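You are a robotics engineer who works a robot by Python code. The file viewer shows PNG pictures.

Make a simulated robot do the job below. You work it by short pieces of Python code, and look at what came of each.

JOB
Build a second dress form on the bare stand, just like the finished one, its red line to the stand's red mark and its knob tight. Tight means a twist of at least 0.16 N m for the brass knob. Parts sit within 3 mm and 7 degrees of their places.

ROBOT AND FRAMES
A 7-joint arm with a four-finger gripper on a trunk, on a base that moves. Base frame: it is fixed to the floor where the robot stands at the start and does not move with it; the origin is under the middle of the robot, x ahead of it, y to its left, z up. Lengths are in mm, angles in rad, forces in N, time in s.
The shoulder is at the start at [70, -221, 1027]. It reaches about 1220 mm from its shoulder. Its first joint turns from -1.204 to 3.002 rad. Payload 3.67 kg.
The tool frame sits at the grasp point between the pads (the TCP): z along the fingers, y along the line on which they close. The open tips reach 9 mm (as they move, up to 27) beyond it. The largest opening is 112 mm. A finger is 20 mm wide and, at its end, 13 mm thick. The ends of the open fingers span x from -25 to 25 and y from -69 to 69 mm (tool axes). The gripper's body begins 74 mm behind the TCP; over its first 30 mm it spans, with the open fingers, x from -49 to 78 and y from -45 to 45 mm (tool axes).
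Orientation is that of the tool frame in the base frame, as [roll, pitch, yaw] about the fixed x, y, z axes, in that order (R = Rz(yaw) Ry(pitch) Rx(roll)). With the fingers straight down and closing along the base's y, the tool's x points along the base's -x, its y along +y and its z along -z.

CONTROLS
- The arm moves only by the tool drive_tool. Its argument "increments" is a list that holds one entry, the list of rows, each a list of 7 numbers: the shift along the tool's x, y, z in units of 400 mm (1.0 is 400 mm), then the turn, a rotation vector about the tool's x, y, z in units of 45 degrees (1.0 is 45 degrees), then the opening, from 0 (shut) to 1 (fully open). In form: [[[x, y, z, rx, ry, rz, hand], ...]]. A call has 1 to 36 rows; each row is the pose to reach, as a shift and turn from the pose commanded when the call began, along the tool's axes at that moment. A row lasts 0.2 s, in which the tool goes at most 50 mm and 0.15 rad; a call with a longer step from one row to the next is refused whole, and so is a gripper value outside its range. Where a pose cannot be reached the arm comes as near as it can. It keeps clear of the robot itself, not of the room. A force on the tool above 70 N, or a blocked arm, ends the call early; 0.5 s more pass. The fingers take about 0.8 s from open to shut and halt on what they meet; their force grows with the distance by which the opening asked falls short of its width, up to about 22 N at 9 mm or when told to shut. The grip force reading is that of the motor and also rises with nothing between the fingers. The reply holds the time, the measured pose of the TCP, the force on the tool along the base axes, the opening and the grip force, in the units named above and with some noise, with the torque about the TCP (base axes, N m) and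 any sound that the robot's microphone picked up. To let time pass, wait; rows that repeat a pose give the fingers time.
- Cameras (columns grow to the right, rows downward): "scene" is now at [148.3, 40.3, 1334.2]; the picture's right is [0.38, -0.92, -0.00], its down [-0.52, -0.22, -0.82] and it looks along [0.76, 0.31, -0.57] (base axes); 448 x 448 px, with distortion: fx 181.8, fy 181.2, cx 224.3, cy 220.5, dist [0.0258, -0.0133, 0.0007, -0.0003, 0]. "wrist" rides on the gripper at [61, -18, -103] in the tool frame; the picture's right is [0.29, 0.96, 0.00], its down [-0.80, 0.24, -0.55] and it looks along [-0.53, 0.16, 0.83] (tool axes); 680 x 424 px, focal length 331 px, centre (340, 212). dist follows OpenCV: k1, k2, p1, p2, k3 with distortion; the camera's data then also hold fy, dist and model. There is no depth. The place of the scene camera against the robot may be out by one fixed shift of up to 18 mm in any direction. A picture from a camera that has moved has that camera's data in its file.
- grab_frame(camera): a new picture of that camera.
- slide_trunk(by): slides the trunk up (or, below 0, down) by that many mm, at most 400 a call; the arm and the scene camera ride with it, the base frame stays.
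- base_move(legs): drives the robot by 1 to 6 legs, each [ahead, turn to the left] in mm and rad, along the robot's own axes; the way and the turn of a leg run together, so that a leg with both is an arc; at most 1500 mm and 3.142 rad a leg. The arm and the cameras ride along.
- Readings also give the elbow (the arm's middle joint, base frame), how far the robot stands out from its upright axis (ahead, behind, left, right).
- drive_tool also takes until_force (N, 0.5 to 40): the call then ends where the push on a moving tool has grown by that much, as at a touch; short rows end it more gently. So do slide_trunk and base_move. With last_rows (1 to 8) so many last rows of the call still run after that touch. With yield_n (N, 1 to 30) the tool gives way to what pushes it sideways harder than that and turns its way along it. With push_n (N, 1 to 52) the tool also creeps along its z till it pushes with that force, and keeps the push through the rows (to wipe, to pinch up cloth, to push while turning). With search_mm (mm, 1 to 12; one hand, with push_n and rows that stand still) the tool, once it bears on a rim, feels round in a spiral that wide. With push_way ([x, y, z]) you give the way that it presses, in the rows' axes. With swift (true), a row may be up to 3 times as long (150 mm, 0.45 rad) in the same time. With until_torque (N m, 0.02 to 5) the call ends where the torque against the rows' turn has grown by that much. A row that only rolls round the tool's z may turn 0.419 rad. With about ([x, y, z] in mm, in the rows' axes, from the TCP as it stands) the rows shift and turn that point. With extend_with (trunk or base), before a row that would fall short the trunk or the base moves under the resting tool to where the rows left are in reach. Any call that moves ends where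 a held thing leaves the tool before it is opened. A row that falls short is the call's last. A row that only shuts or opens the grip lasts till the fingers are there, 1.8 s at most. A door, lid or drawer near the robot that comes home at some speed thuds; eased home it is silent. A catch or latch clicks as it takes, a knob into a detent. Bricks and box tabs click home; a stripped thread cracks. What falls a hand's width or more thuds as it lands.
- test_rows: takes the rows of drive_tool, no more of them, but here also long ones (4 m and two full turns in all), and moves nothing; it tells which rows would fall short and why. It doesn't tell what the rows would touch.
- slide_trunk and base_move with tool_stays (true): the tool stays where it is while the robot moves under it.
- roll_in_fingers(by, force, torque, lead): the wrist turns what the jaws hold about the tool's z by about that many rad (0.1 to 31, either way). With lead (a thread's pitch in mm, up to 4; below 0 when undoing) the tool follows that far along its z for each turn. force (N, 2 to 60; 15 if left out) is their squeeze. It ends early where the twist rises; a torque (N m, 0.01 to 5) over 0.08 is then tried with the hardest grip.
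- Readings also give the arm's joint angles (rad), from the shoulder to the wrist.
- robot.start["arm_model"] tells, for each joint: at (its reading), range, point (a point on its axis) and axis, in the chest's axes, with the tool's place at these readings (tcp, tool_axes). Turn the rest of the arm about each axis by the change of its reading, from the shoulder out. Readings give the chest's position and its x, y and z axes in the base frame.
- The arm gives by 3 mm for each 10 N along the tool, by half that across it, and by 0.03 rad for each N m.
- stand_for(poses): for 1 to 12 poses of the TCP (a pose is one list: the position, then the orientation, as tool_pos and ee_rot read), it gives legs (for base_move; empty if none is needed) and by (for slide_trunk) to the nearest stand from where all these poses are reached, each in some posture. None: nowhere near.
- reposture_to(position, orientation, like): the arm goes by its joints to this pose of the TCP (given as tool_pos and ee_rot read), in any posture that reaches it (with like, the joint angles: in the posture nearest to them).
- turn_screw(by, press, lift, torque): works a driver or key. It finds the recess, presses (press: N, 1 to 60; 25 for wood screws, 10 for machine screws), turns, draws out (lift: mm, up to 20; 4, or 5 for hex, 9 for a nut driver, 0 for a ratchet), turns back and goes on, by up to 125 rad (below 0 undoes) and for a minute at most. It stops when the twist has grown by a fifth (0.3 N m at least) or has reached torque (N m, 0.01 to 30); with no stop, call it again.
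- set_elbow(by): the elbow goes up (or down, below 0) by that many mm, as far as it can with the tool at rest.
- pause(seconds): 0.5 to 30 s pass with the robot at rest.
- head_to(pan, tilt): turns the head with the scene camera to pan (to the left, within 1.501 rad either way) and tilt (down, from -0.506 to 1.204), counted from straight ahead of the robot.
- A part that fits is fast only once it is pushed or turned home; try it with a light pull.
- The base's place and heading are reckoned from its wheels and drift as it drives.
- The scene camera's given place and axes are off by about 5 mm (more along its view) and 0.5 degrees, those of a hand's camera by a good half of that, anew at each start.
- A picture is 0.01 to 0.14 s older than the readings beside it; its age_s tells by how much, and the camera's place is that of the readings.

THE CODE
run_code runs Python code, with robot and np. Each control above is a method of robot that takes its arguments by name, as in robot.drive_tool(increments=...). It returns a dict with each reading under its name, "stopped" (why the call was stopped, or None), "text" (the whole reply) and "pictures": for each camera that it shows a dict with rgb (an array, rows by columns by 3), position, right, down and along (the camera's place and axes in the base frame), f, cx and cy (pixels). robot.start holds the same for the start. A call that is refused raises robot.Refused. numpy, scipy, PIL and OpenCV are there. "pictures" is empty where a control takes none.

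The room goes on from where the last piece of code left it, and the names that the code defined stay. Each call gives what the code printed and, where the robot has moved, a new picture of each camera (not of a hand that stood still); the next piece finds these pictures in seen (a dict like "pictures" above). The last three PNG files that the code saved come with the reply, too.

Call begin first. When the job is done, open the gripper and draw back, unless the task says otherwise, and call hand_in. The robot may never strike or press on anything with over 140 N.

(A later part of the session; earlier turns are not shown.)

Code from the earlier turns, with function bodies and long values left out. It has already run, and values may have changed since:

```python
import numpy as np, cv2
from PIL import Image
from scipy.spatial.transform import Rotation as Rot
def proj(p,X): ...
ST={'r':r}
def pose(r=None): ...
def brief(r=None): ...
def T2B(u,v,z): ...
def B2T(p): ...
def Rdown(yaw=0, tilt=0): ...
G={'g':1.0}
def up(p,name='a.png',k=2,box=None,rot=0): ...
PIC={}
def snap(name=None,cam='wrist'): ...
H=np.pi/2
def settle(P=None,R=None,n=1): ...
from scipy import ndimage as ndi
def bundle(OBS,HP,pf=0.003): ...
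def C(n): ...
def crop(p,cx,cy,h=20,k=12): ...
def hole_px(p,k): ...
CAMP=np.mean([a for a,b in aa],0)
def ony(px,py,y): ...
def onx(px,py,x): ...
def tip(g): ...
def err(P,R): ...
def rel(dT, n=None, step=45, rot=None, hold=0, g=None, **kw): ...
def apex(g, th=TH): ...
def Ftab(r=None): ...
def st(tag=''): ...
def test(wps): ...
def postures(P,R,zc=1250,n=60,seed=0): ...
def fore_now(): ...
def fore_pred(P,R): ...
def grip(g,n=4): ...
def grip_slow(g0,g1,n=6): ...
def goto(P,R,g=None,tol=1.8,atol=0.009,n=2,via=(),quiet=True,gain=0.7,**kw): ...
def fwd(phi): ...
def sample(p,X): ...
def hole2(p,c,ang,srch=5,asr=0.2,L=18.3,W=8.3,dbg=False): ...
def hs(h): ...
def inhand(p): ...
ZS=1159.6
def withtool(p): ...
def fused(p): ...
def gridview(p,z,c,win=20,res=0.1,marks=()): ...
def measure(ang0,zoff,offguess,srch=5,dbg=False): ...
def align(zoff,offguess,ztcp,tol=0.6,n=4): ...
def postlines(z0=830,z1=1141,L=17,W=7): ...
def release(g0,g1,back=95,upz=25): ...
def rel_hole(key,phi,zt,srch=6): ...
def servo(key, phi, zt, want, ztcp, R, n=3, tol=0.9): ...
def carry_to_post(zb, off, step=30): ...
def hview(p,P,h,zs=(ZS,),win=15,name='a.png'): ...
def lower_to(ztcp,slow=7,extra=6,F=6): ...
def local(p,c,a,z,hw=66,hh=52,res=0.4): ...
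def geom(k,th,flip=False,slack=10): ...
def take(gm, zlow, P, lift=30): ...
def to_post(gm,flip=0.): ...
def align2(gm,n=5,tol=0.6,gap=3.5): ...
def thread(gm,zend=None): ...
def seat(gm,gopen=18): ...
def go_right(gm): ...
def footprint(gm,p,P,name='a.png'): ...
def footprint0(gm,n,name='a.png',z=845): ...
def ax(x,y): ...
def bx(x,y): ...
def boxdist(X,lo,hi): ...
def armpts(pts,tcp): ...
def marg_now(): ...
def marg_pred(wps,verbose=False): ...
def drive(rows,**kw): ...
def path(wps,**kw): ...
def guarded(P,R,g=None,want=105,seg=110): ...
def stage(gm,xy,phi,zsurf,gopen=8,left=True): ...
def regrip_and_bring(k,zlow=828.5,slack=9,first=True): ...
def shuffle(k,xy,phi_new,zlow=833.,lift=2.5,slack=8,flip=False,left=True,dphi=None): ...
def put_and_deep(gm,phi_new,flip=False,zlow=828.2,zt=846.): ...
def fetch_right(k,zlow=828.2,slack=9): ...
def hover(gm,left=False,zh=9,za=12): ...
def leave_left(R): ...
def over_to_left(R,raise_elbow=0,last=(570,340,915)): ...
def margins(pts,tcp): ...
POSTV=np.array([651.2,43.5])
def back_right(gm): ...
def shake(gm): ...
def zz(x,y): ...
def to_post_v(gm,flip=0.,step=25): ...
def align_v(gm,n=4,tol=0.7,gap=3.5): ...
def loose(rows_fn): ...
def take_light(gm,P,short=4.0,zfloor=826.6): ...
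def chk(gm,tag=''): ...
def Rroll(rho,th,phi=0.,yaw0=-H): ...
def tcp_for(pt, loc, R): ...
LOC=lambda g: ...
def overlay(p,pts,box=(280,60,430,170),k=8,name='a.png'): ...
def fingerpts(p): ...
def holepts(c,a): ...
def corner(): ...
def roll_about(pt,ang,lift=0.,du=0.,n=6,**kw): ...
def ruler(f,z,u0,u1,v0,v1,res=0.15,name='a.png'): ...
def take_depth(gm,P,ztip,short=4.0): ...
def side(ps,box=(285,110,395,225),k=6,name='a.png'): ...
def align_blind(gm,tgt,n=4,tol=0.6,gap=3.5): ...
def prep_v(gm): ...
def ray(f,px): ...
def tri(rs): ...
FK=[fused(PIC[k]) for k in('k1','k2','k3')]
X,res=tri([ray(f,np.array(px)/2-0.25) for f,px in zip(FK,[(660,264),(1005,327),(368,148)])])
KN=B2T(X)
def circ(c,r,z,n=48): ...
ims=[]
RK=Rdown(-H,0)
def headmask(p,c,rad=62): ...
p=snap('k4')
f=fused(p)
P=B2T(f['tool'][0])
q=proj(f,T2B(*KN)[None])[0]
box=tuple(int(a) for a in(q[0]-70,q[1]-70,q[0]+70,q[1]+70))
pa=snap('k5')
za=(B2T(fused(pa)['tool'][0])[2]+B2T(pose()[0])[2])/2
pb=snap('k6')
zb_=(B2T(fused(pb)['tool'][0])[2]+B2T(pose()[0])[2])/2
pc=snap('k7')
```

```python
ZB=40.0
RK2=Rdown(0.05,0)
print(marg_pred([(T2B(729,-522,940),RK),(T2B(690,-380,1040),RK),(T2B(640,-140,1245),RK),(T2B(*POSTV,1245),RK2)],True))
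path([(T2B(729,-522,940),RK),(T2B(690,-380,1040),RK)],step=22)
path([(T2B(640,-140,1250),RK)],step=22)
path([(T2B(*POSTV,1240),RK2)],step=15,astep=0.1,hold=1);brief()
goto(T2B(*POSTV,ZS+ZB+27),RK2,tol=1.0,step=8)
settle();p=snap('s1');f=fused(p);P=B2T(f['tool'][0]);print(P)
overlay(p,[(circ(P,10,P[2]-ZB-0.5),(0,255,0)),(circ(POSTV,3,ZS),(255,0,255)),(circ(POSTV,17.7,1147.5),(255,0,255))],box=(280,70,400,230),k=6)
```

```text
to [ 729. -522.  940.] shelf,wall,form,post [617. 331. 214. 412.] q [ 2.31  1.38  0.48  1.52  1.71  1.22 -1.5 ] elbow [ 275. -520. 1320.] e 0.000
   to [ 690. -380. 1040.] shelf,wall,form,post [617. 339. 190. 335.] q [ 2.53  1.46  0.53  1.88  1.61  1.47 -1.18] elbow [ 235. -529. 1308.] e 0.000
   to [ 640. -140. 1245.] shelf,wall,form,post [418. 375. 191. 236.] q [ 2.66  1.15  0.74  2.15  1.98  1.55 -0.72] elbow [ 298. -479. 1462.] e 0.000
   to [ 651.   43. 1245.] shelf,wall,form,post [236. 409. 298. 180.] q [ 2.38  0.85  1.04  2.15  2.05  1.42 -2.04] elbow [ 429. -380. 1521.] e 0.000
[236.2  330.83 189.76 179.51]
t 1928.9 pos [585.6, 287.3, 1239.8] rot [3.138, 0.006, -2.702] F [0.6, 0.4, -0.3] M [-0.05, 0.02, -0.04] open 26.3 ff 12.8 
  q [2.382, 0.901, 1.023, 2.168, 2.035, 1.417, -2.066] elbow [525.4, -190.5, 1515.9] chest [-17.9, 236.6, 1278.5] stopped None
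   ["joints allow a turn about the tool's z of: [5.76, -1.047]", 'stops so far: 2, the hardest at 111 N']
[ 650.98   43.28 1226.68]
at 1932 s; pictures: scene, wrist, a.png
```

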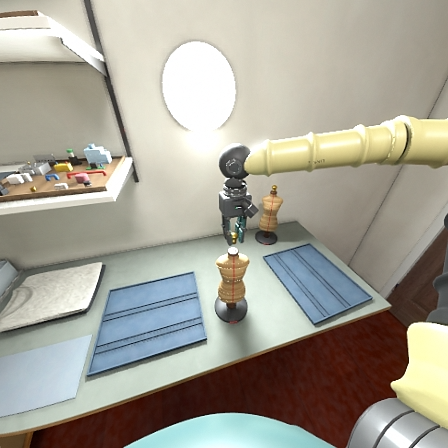

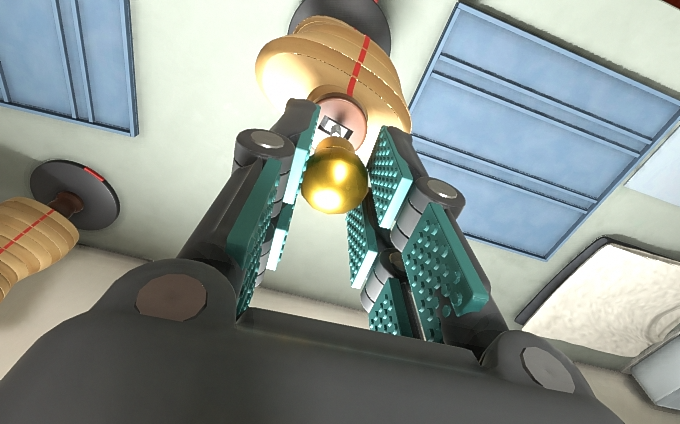

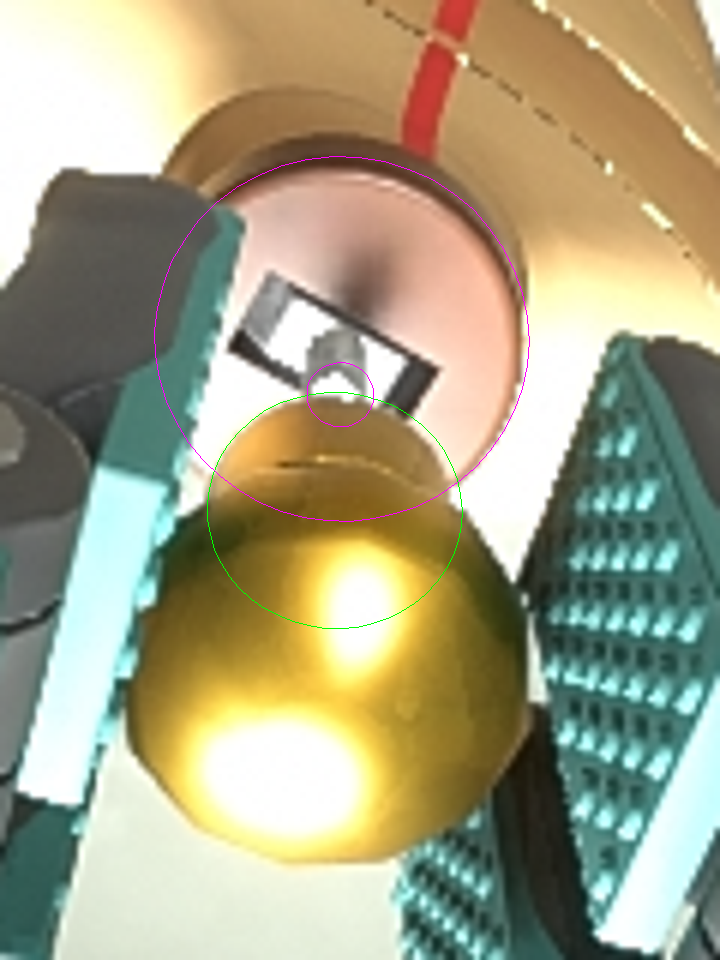

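```python
gk=dict(ct=np.zeros(3),zb=ZB,Rp=RK2)
rel((0,0,-21),n=6,hold=1)
p,P,h=align_blind(gk,POSTV+[0.1,0],gap=3.5,tol=0.5)
rel((0,0,-9),n=15,until_force=2.5);st('touch');settle();p=snap();P=B2T(fused(p)['tool'][0]);print(P,'bottom %.1f'%(P[2]-ZB),Ftab())
side([PIC['s1'],p],box=(290,95,380,225),k=6)
```

```text
e [-0.3 -0.5  2.9] [-4. -1. -1.]
  e [ 0.1 -0.1  1. ] [8. 5. 1.]
touch t 1938.2 T [ 650.3   43.1 1199.6] F [-0.1  0.  -0.6] M [ 0.01 -0.04  0.  ] open 26.3 ff 12.3 | stop: stopped in row 11: the force on the tool changed by as much as was asked; the commanded pose now lies on the row's line, as far along as the tool got []
[ 650.01   43.3  1199.43] bottom 1159.4 [-0.24 -0.4  -0.99]
at 1939 s; pictures: scene, wrist, a.png
```

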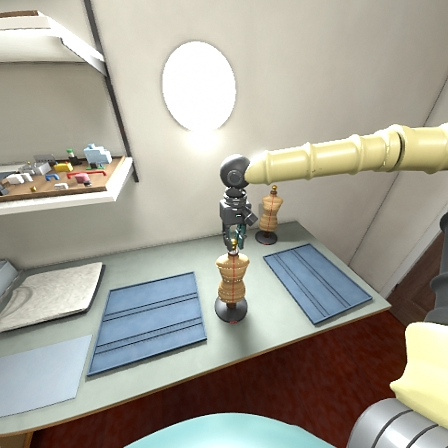

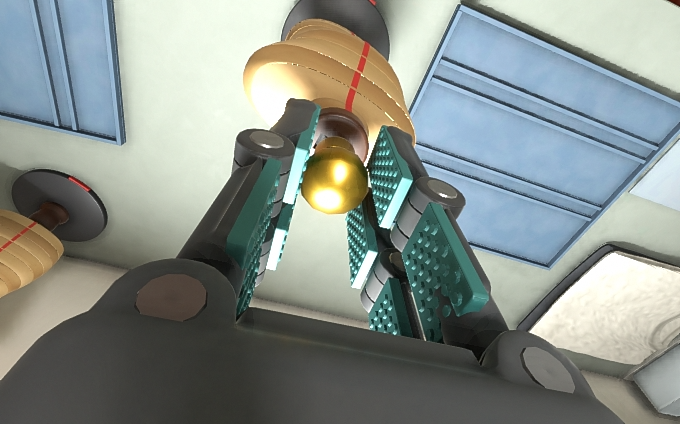

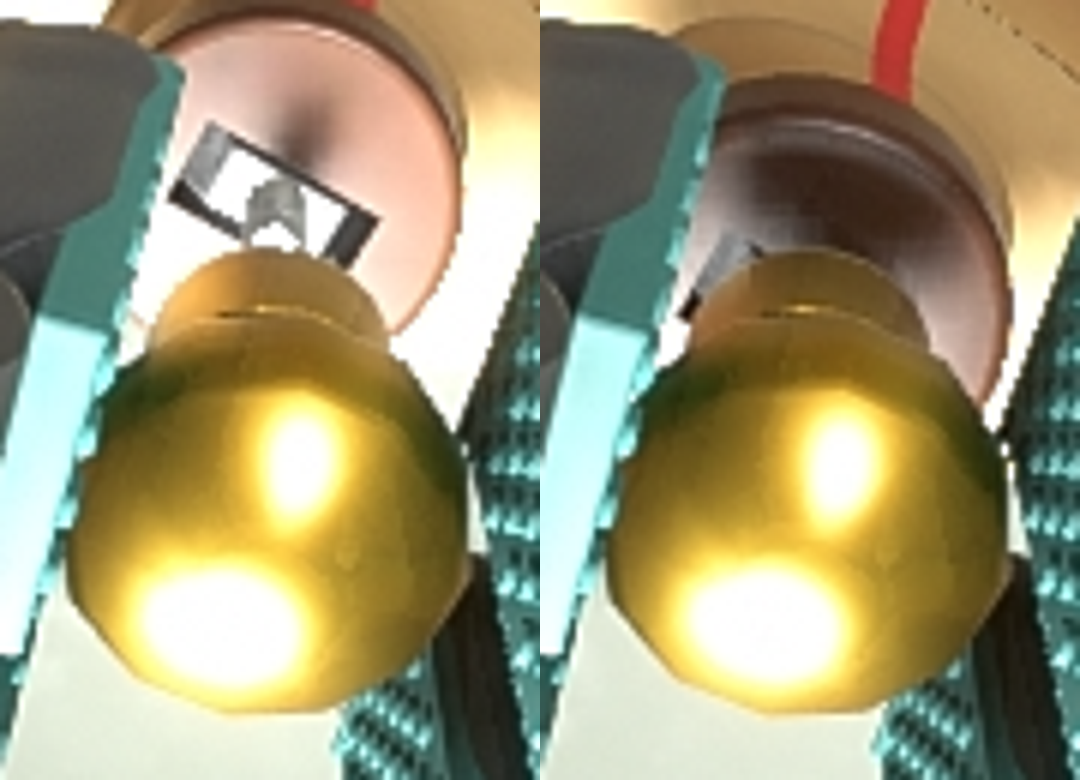

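```python
def kn(tag=''):
    settle();p=snap();P,R=fused(p)['tool'];P=B2T(P);r=ST['r']
    print('  ',tag,'xy',(P[:2]-POSTV).round(1),'bottom %.1f'%(P[2]-ZB),'lean',(B2T(R[:,2])[:2]*1000).round(),'F',Ftab().round(1),'M',r['moment'],'open',r['opening'],'q7',r['joint angles'][6]);return p
rel((0.8,0,0),hold=1);p=kn('shift')
rel((0,0,-8),n=14,until_force=3.0,yield_n=1.5);st('touch');p=kn('touch')
side([PIC['s1'],p],box=(290,95,380,225),k=6)
```

```text
shift xy [1.  0.4] bottom 1160.6 lean [-5.  7.] F [-0.   0.1 -0.8] M [-0.01, 0.0, 0.02] open 26.3 q7 -2.053
touch t 1942.5 T [ 652.1   43.2 1194.5] F [-2.4 -1.5 -2.5] M [-0.06 -0.01  0.01] open 26.3 ff 12.3 | stop: stopped in row 12: the force on the tool changed by as much as was asked; the commanded pose now lies on the row's line, as far along as the tool got []
   touch xy [ 0.7 -0. ] bottom 1154.0 lean [-6.  6.] F [-2.3 -1.8 -1.9] M [-0.05, 0.02, -0.01] open 26.3 q7 -2.049
at 1943 s; pictures: scene, wrist, a.png
```

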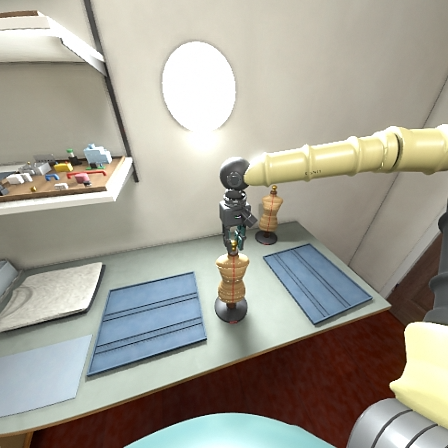

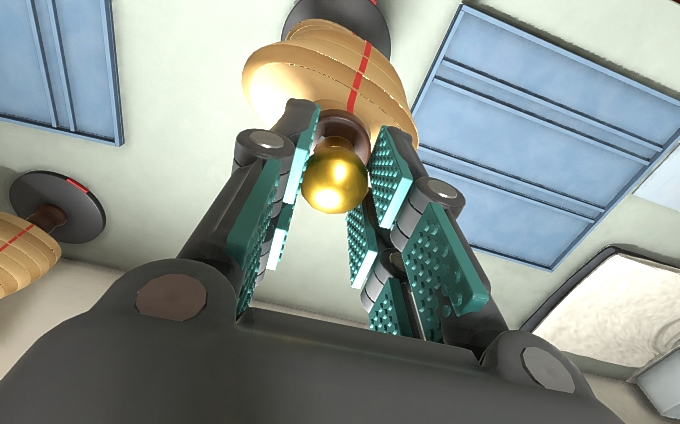

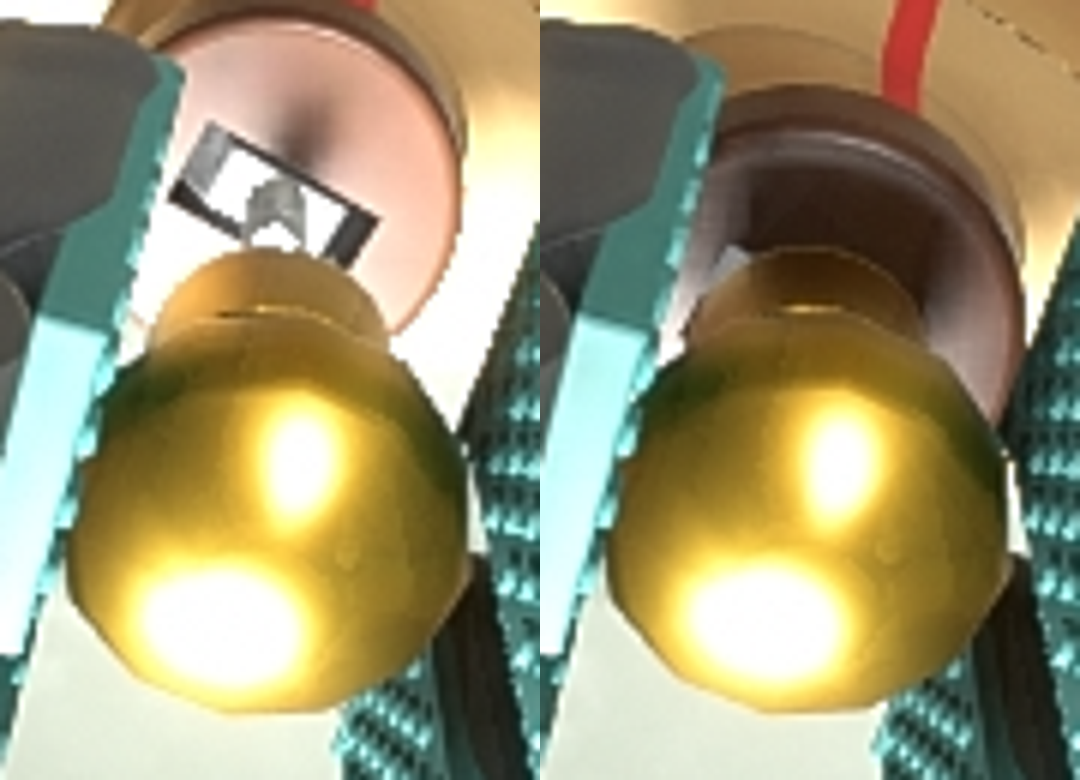

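```python
rel((-0.4,-0.3,-0.6),hold=1);p=kn('eased')
def turn(a,step=0.2,lead=0.,hold=0,**kw):
    n=int(np.ceil(abs(a)/step))
    rows=[[0,0,float(lead*a*k/n/(2*np.pi)/400),0,0,float(a*k/n/(np.pi/4)),G['g']] for k in range(1,n+1)]
    ST['r']=robot.drive_tool(increments=[rows+[rows[-1]]*hold],**kw);r=ST['r']
    extra=[l for l in r['text'].split('\n') if l.split(':')[0] not in ('t','tool_pos','ee_rot','wrist_force','moment','opening','finger_force','joint angles','elbow','trunk travel left (down, up)','robot x, y, heading','stands out','chest position','chest axes','head pan, tilt')]
    print('  turn',r['stopped'],extra);return r
r=turn(2.5,push_n=3,until_torque=0.12);p=kn('half')
if not r['stopped']:
    r=turn(2.5,push_n=3,until_torque=0.12);p=kn('one')
side([PIC['s1'],p],box=(290,95,380,225),k=6)
```

```text
eased xy [ 0.7 -0. ] bottom 1154.0 lean [-5.  6.] F [-1.8 -1.3  0.3] M [-0.04, 0.01, 0.03] open 26.3 q7 -2.049
  turn None ["joints allow a turn about the tool's z of: [3.316, -3.491]", 'stops so far: 2, the hardest at 111 N']
   half xy [ 0.5 -0.4] bottom 1153.1 lean [-8.  0.] F [-1.2 -1.2  3.7] M [-0.01, 0.04, 0.0] open 26.3 q7 0.326
  turn None ["joints allow a turn about the tool's z of: [0.873, -5.934]", 'stops so far: 2, the hardest at 111 N']
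   one xy [-0.2 -0.5] bottom 1152.7 lean [-10.   2.] F [-1.4 -1.8  3.1] M [0.01, -0.01, 0.02] open 26.3 q7 2.335
at 1951 s; pictures: scene, wrist, a.png
```

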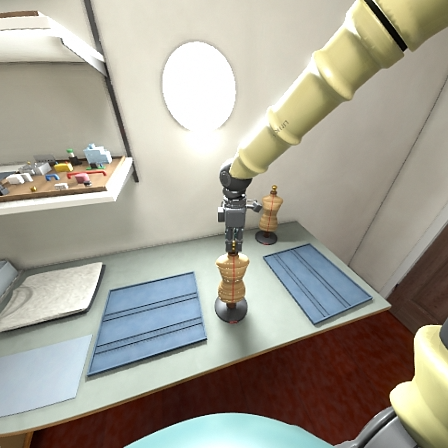

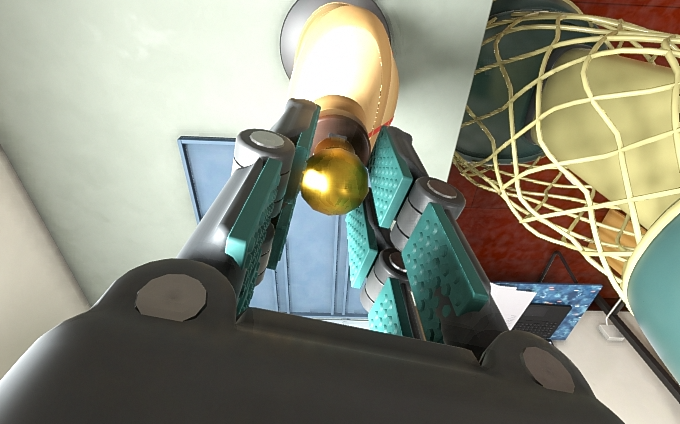

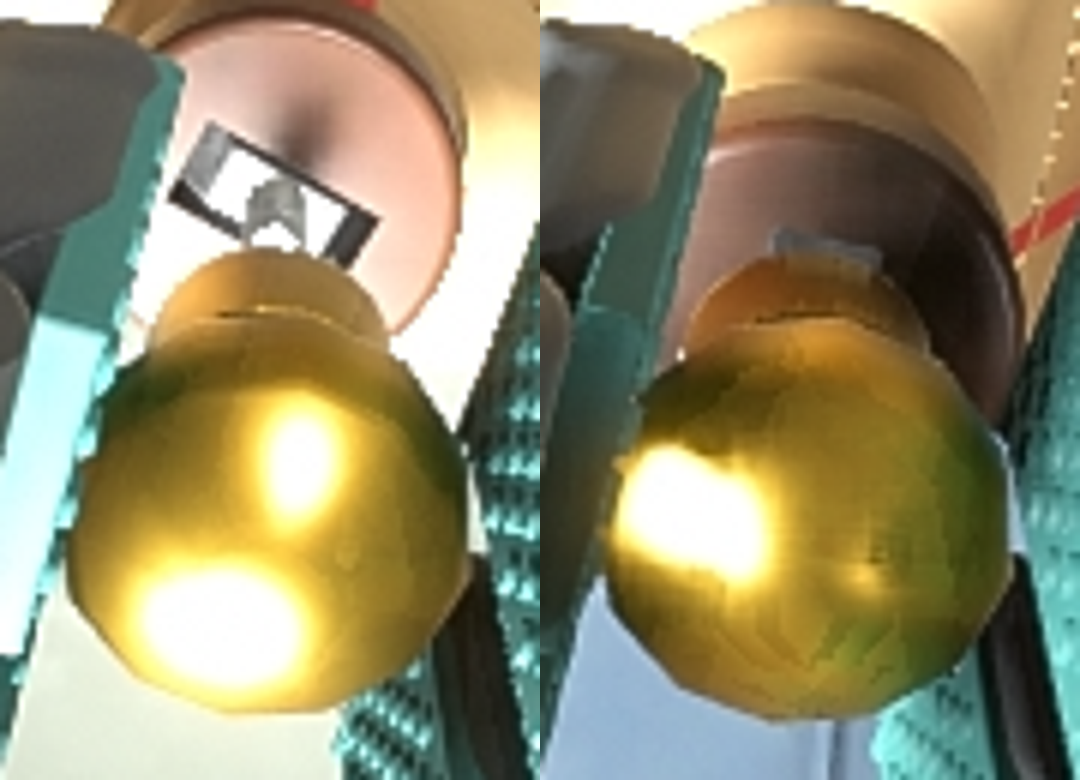

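```python
print(marg_now().round())
rel((0,0,2.6),n=5,hold=1,until_force=7);p=kn('pull')
rel((0,0,-1.2),n=2,hold=1);p=kn('back')
```

```text
[236. 406. 374. 127.]
   pull xy [ 0.3 -0.6] bottom 1152.8 lean [-10.   1.] F [-2.1 -1.5 -5.6] M [-0.03, 0.0, -0.04] open 26.3 q7 2.464
   back xy [ 0.3 -0.6] bottom 1152.8 lean [-10.   1.] F [-2.6 -2.1 -2.8] M [0.0, 0.01, 0.01] open 26.3 q7 2.464
at 1954 s; pictures: scene, wrist
```

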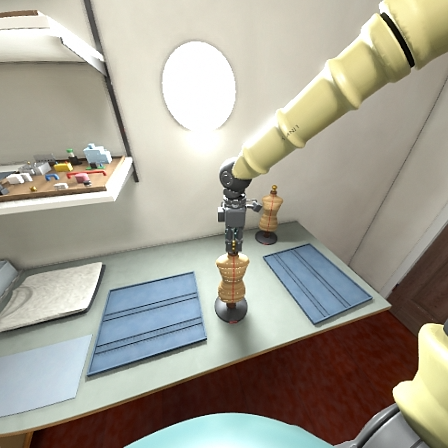

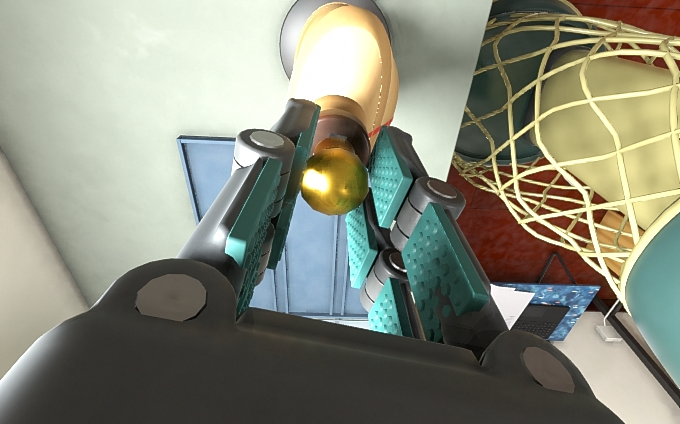

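```python
rel((-0.4,-0.3,-0.7),hold=1)
grip_slow(24,38,4);p=kn('open')
r=turn(-3.0,step=0.3,hold=1);p=kn('rewound')
P,R=pose();Rv=Rot.from_matrix(R).as_euler('xyz');Rn=Rdown(0,0);yaw=np.arctan2(*(B2T(-R[:,0])[[1,0]]));Rn=Rdown(yaw,0)
p,P,h=align_blind(dict(ct=np.zeros(3),zb=ZB,Rp=Rn),POSTV+[-0.1,-0.5],gap=1152.7-ZS,tol=0.5,n=3)
r=robot.roll_in_fingers(by=12.0,force=12,torque=0.22,lead=1.0);ST['r']=r;print(r['text'])
G['g']=r['opening']/112
p=kn('rolled');up(p,'a.png',4,box=(230,60,460,260))
```

```text
open xy [ 1.3 -0.8] bottom 1152.1 lean [-10.   3.] F [-0.1  0.   0.1] M [0.02, -0.01, -0.03] open 37.7 q7 2.463
  turn None ["joints allow a turn about the tool's z of: [3.84, -2.967]", 'stops so far: 2, the hardest at 111 N']
   rewound xy [ 0.2 -1.4] bottom 1152.7 lean [-8.  1.] F [-0.3  0.5  0.6] M [-0.04, 0.0, -0.02] open 37.7 q7 -0.106
  e [ 0.2 -0.8  0.1] [ 1.  8. -2.]
t: 1995.8
tool_pos: [587.1, 288.2, 1191.5]
ee_rot: [3.136, 0.008, -1.01]
wrist_force: [0.2, 0.7, -0.7]
mean force: [-0.62, 0.21, 0.04]
moment: [0.04, -0.01, 0.02]
opening: 40.3
finger_force: 0.0
joint angles: [2.758, 0.48, 0.374, 2.194, 2.386, 0.881, 2.183]
elbow: [419.8, -61.7, 1694.2]
trunk travel left (down, up): [-726.0, 114.0]
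robot x, y, heading: [-16.9, 236.5, 0.419]
stands out: [644.0, 280.0, 300.0, 540.0]
chest position: [-17.8, 236.7, 1276.6]
chest axes: [[0.9133, 0.4073, -0.0002], [-0.4073, 0.9133, 0.0007], [0.0005, -0.0005, 1.0]]
head pan, tilt: [-0.302, 0.602]
stops so far: 2, the hardest at 111 N
fingers rolled: 12.008
strokes: 5
   rolled xy [1. 0.] bottom 1151.1 lean [-7.  7.] F [-0.1 -0.3 -0. ] M [-0.03, 0.0, 0.0] open 40.3 q7 2.183
at 1996 s; pictures: scene, wrist, a.png
```

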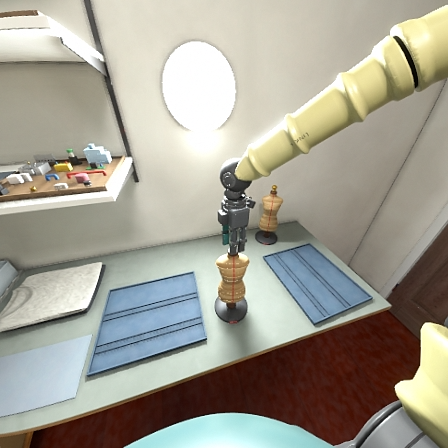

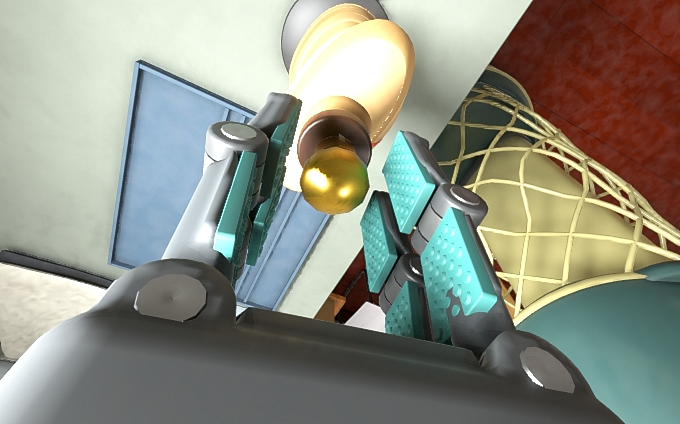

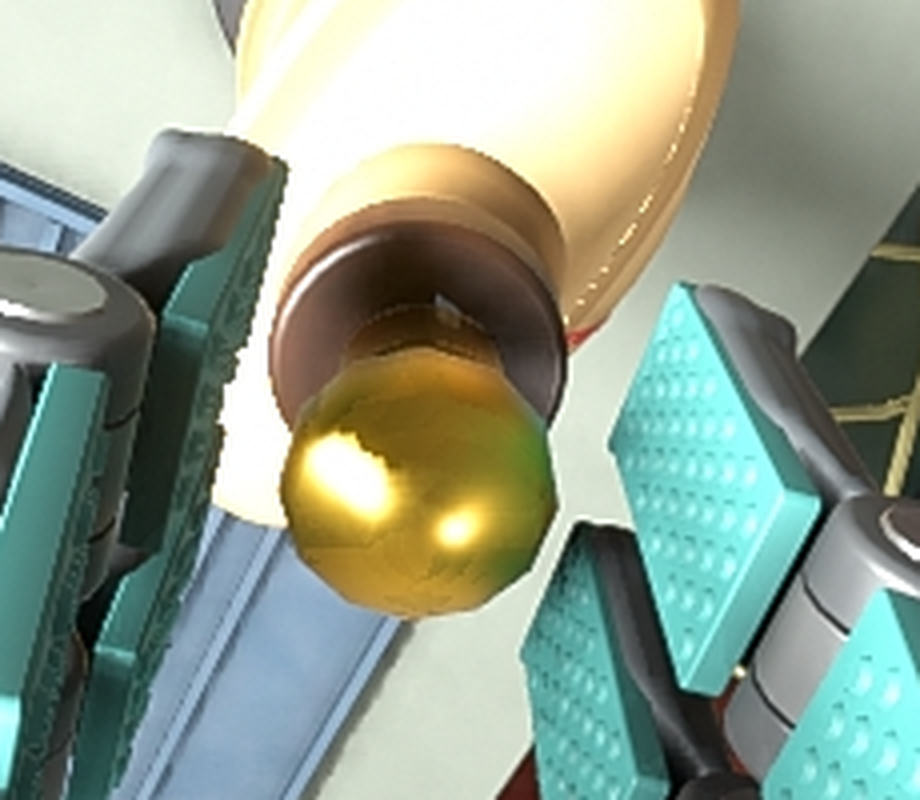

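```python
r=turn(-2.4,step=0.3,hold=1)
P,R=pose();yaw=np.arctan2(*(B2T(-R[:,0])[[1,0]]));Rn=Rdown(yaw,0)
p,P,h=align_blind(dict(ct=np.zeros(3),zb=ZB,Rp=Rn),POSTV+[0,-0.4],gap=1150.8-ZS,tol=0.5,n=3)
r=robot.roll_in_fingers(by=16.0,force=12,torque=0.22,lead=1.0);ST['r']=r;print(r['text'])
G['g']=r['opening']/112
p=kn('rolled');up(p,'a.png',4,box=(230,60,460,260))
```

```text
turn None ["joints allow a turn about the tool's z of: [3.665, -3.142]", 'stops so far: 2, the hardest at 111 N']
  e [-0.4  0.7  0.9] [ 1.  9. -5.]
  e [ 1.1  0.5 -0.2] [6. 2. 1.]
  e [ 0.4  0.4 -0.3] [8. 0. 1.]
t: 2033.3
tool_pos: [584.8, 289.7, 1191.3]
ee_rot: [-3.135, 0.011, 0.573]
wrist_force: [-0.6, 0.8, -0.4]
mean force: [0.45, 0.56, 0.55]
moment: [0.0, 0.01, -0.02]
opening: 40.3
finger_force: 0.0
joint angles: [2.569, 0.742, 0.67, 2.192, 2.119, 1.138, 0.845]
elbow: [491.3, -146.2, 1597.3]
trunk travel left (down, up): [-726.0, 114.0]
robot x, y, heading: [-16.9, 236.5, 0.419]
stands out: [658.0, 280.0, 300.0, 651.0]
chest position: [-18.0, 237.0, 1276.6]
chest axes: [[0.9133, 0.4073, -0.0002], [-0.4073, 0.9133, 0.0004], [0.0003, -0.0003, 1.0]]
head pan, tilt: [-0.302, 0.602]
stops so far: 2, the hardest at 111 N
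fingers rolled: 7.959
strokes: 5
stopped: the twist at the wrist rose to the torque asked for
   rolled xy [-0.3  1.8] bottom 1151.2 lean [-12.   5.] F [ 0.4  0.  -0.2] M [-0.01, 0.03, 0.0] open 40.3 q7 0.845
at 2034 s; pictures: scene, wrist, a.png
```

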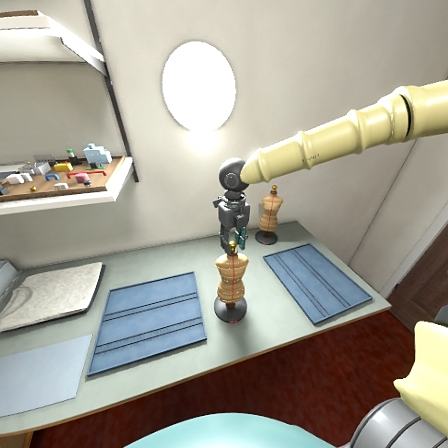

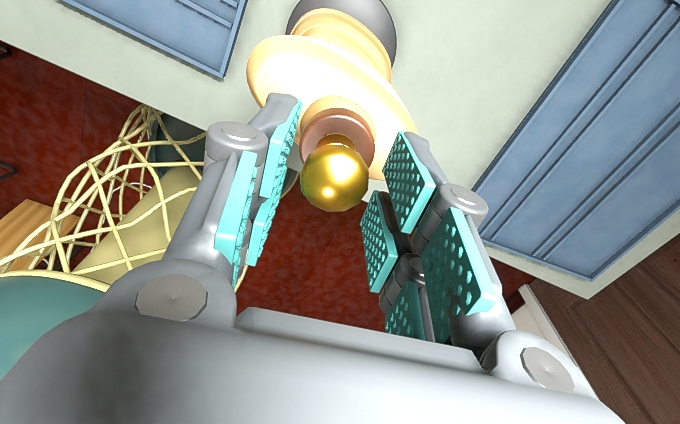

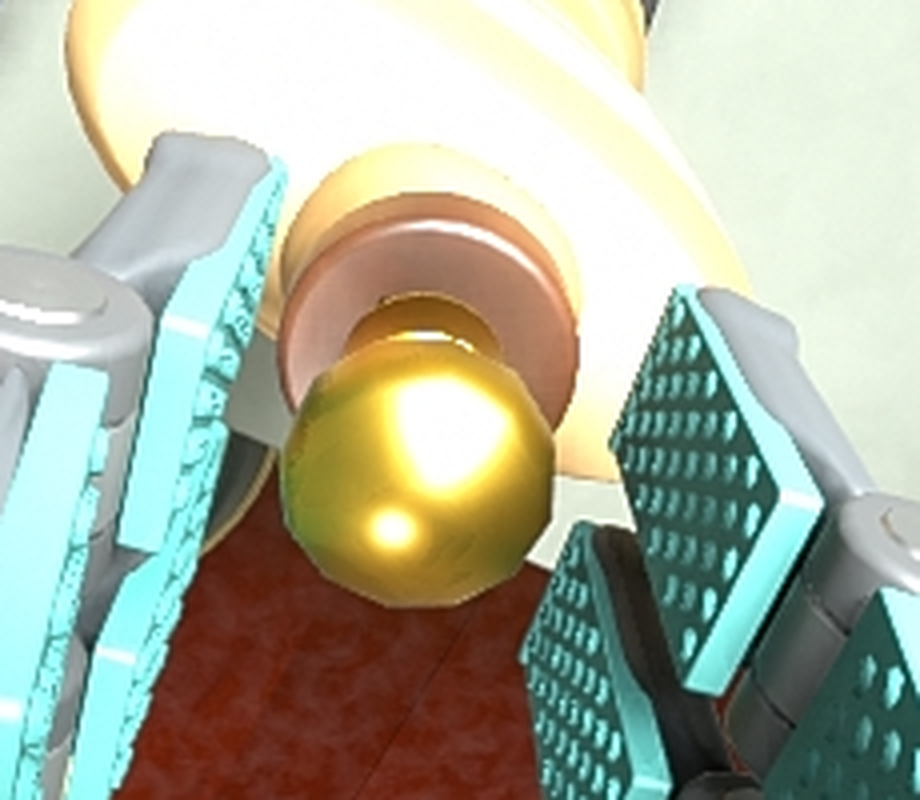

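```python
def Mz(n=4):
    v=[];F=[]
    for i in range(n):
        settle();v.append(ST['r']['moment'][2]);F.append(Ftab())
    return float(np.mean(v)),np.mean(F,0)
def yawnow():
    p=snap();R=fused(p)['tool'][1];return np.arctan2(*(B2T(-R[:,0])[[1,0]])),p
rel((0.3,-0.9,-1.3),hold=1);p=kn('centre')
m0,F=Mz(6);print('free',round(m0,3),F.round(1))
grip_slow(40,12,8);m,F=Mz();y0,p0=yawnow();print('shut',round(m-m0,3),F.round(1),ST['r']['opening'],ST['r']['finger_force'])
for i in range(12):
    if m-m0>0.215: break
    d=0.03 if m-m0<0.12 else 0.015
    drive([[0,0,0,0,0,d/(np.pi/4),G['g']]]*2);m,F=Mz();y,p1=yawnow()
    print(i,'turned %.3f'%(y0-y),'twist %.3f'%(m-m0),F.round(1),ST['r']['opening'])
side([p0,p1],box=(230,0,450,230),k=3)
```

```text
centre xy [-0.5  1. ] bottom 1149.3 lean [-10.   5.] F [-0.   0.3  0.1] M [0.03, 0.0, -0.05] open 40.3 q7 0.843
free -0.012 [ 0.2 -0.1  0. ]
shut -0.006 [-1.6  5.2  0.3] 27.3 21.5
0 turned 0.026 twist 0.012 [0.3 4.1 0.2] 26.8
1 turned 0.055 twist 0.014 [ 0.1  3.9 -0. ] 26.5
2 turned 0.077 twist 0.182 [0.8 4.  0.2] 26.5
3 turned 0.097 twist 0.247 [ 2.6  3.3 -0. ] 26.5
at 2053 s; pictures: scene, wrist, a.png
```

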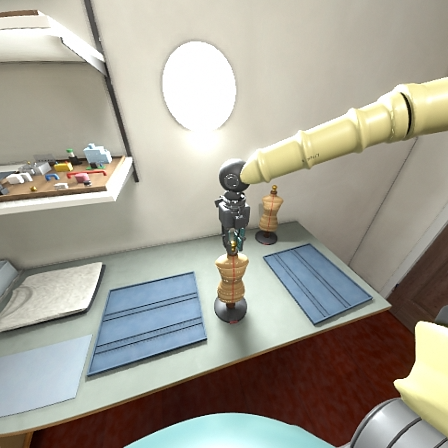

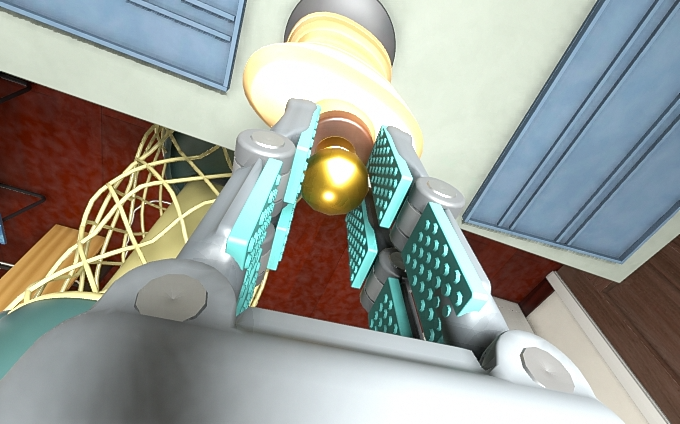

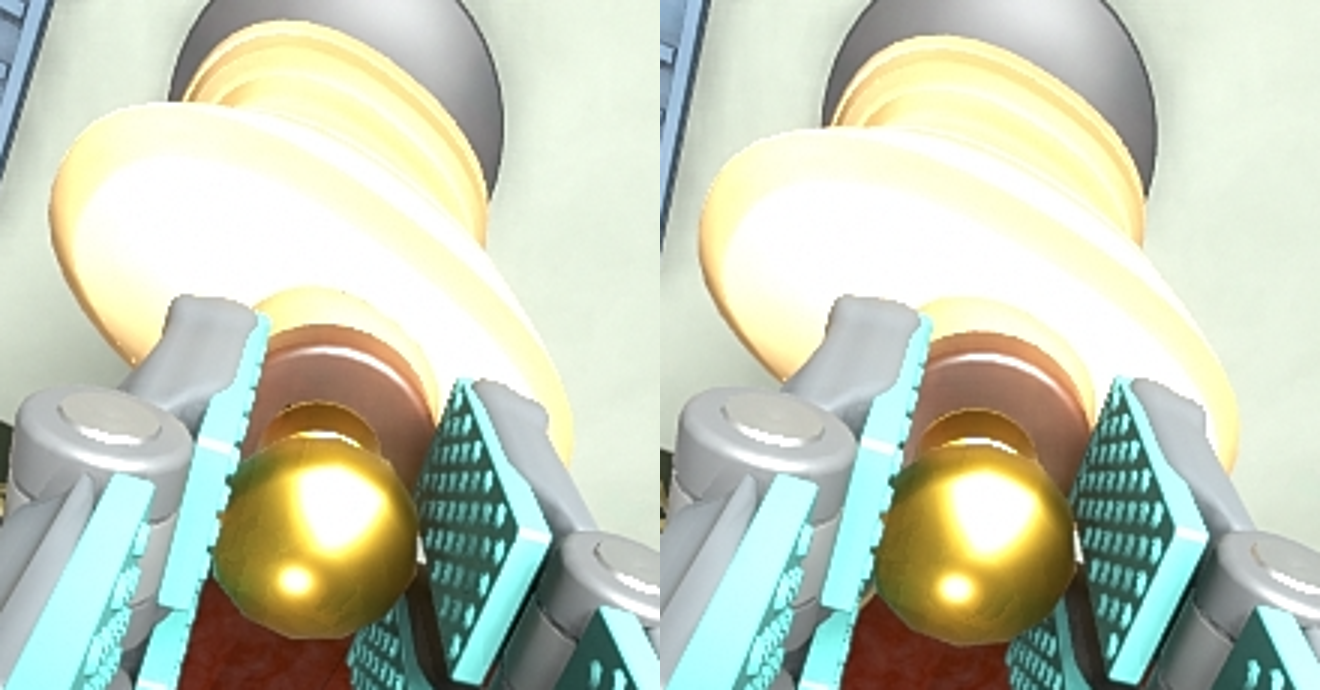

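```python
grip_slow(22,46,8);p=kn('open')
rel((0,0,45),n=6);G['top']=1150
settle();p=snap('top');up(p,'a.png',2)
brief()
```

```text
open xy [0.2 2.4] bottom 1148.8 lean [-8.  7.] F [-0.1 -0.1  0. ] M [-0.04, -0.02, 0.0] open 46.6 q7 0.934
t 2058.6 pos [586.4, 289.5, 1233.3] rot [-3.132, 0.007, 0.468] F [-0.5, 0.1, 0.9] M [-0.01, -0.01, 0.04] open 46.6 ff 0.1 
  q [2.632, 0.738, 0.681, 2.162, 2.189, 1.192, 0.906] elbow [470.4, -150.5, 1613.4] chest [-18.0, 236.9, 1276.6] stopped None
   ['mean force: [0.2, 0.04, -0.07]', 'stops so far: 2, the hardest at 111 N']
at 2059 s; pictures: scene, wrist, a.png
```

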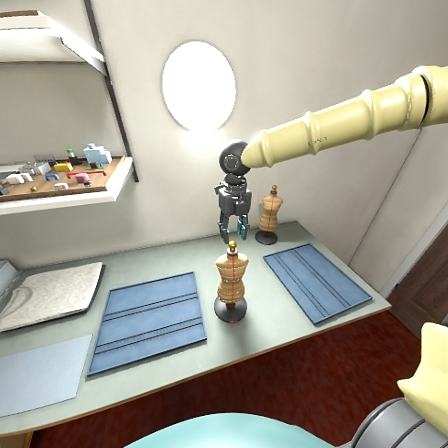

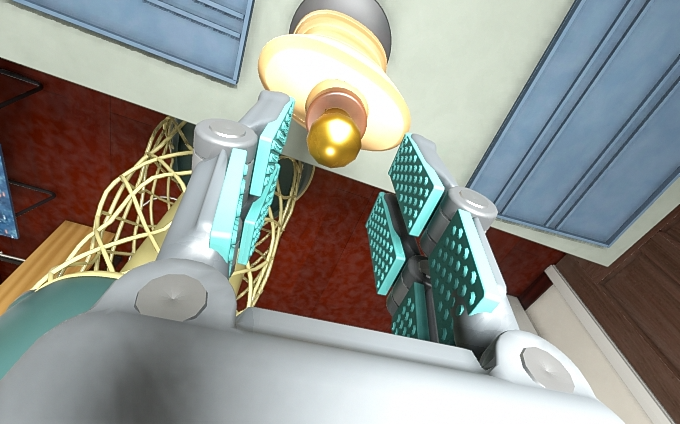

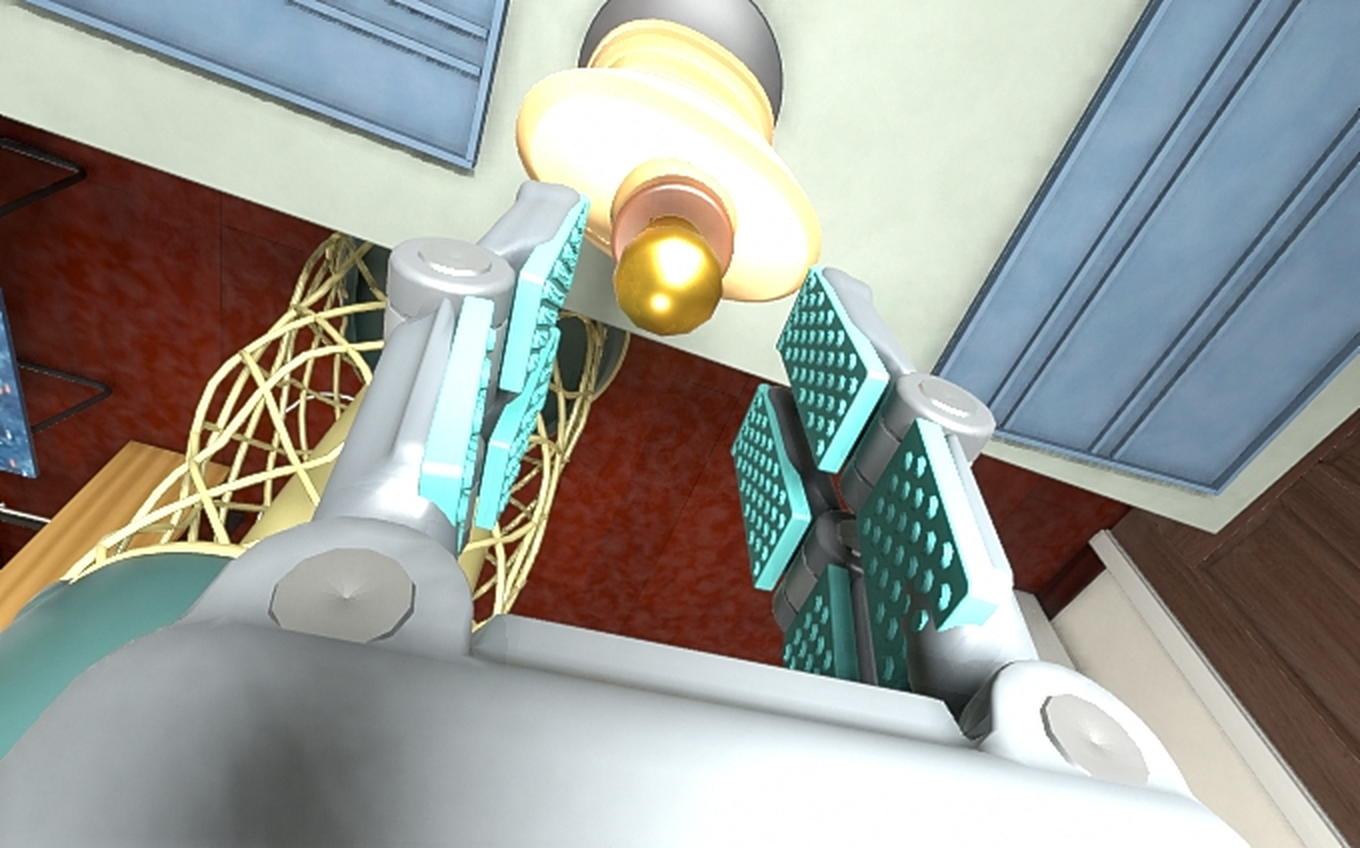

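```python
Rv1=Rdown(np.radians(-135),1.45)
wps=[(T2B(610,-120,1260),Rdown(np.radians(-150),0.5)),(T2B(520,-170,1130),Rv1)]
print(marg_pred(wps,True))
```

```text
to [ 610. -120. 1260.] shelf,wall,form,post [273. 423. 328. 176.] q [2.97 1.52 0.61 2.37 1.75 1.36 0.36] elbow [ 203. -510. 1318.] e 0.001
   to [ 520. -170. 1130.] shelf,wall,form,post [439. 480. 335. 259.] q [ 2.57  2.57  0.88  2.44  1.95  1.01 -0.75] elbow [ -48. -306.  909.] e 0.001
[273.42 422.61 328.22 176.47]
at 2059 s; pictures: none, as the robot has not moved
```

```python
Rv2=Rdown(np.radians(-50),-0.7)
Cc=T2B(470,280,1200);Pv=Cc-Rv2@CAMP;print(B2T(Pv))
wps=[(T2B(600,130,1275),Rdown(np.radians(-130),0)),(T2B(545,230,1250),Rdown(np.radians(-70),-0.2)),(Pv,Rv2)]
m=marg_pred(wps,True);print(m)
if m.min()>90:
    path(wps[:2],step=35);guarded(Pv,Rv2,g=112);settle();p=snap('side');up(p,'a.png',2);brief()
```

```text
[ 557.03  203.13 1160.51]
   to [ 600.  130. 1275.] shelf,wall,form,post [174. 417. 404. 177.] q [2.57 0.69 0.94 2.21 2.23 1.27 0.33] elbow [ 406. -294. 1617.] e 0.000
   to [ 545.  230. 1250.] shelf,wall,form,post [130. 467. 503. 231.] q [ 2.42  0.45  1.18  2.24  2.14  1.37 -0.36] elbow [ 486. -180. 1629.] e 0.000
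   to [ 557.  203. 1161.] shelf,wall,form,post [135. 518. 565. 227.] q [ 2.42  0.18  1.02  2.38  1.75  1.45 -0.35] elbow [ 509.  -44. 1651.] e 0.000
[129.85 417.04 404.36 176.78]
  guarded -> [ 559.  201. 1160.] [163. 517. 563. 225.]
t 2064.6 pos [439.9, 398.6, 1160.8] rot [3.14, 0.695, 2.656] F [0.7, 0.0, -1.0] M [-0.02, 0.0, 0.0] open 111.9 ff 0.2 
  q [2.412, 0.187, 1.021, 2.377, 1.751, 1.45, -0.349] elbow [487.1, 149.3, 1650.3] chest [-18.1, 237.1, 1276.1] stopped None
   ['mean force: [-0.06, -0.32, -0.28]', 'stops so far: 2, the hardest at 111 N']
at 2065 s; pictures: scene, wrist, a.png
```

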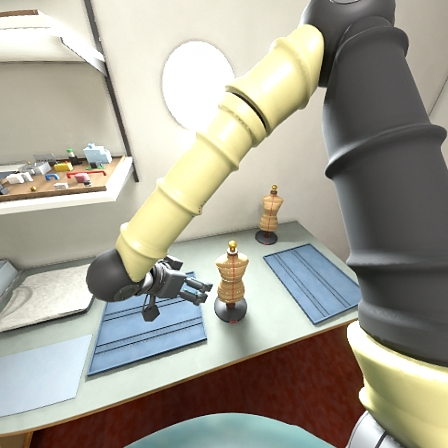

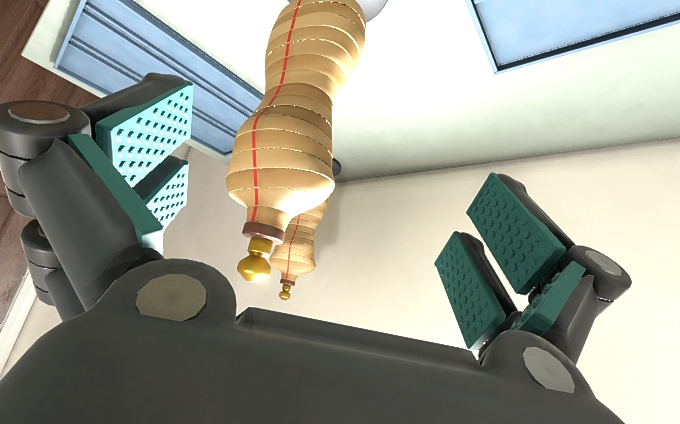

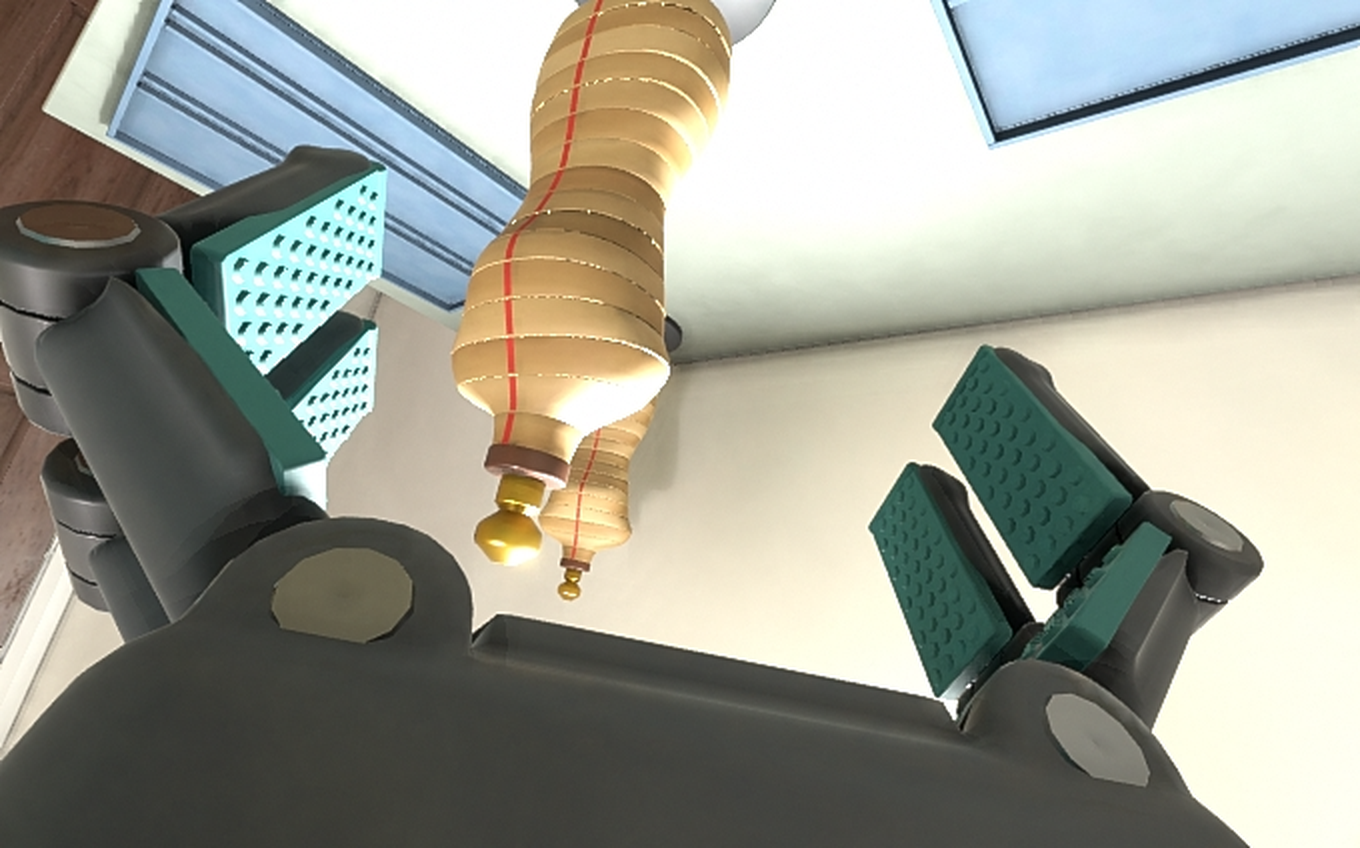

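```python
Image.fromarray(p['rgb'][150:320,200:360][::-1,::-1]).resize((960,1020),Image.BICUBIC).save('a.png')
Rv3=Rdown(np.radians(-45),-0.4);Pv3=T2B(450,250,1130)-Rv3@CAMP;print(B2T(Pv3),marg_pred([(Pv3,Rv3)],True))
guarded(Pv3,Rv3);settle();p3=snap('side2')
Image.fromarray(p3['rgb'][0:330,190:460][::-1,::-1]).resize((810,990),Image.BICUBIC).save('b.png')
ps=snap(None,'scene');up(ps,'c.png',6,box=(195,175,305,330))
```

```text
to [ 532.  193. 1058.] shelf,wall,form,post [177. 509. 510. 166.] q [ 2.23  0.3   0.95  2.46  1.57  1.23 -0.34] elbow [ 566. -104. 1570.] e 0.000
[ 531.52  192.89 1058.34] [177.04 509.22 509.5  166.09]
  guarded -> [ 533.  194. 1057.] [213. 509. 513. 166.]
at 2066 s; pictures: scene, wrist, a.png, b.png, c.png
```

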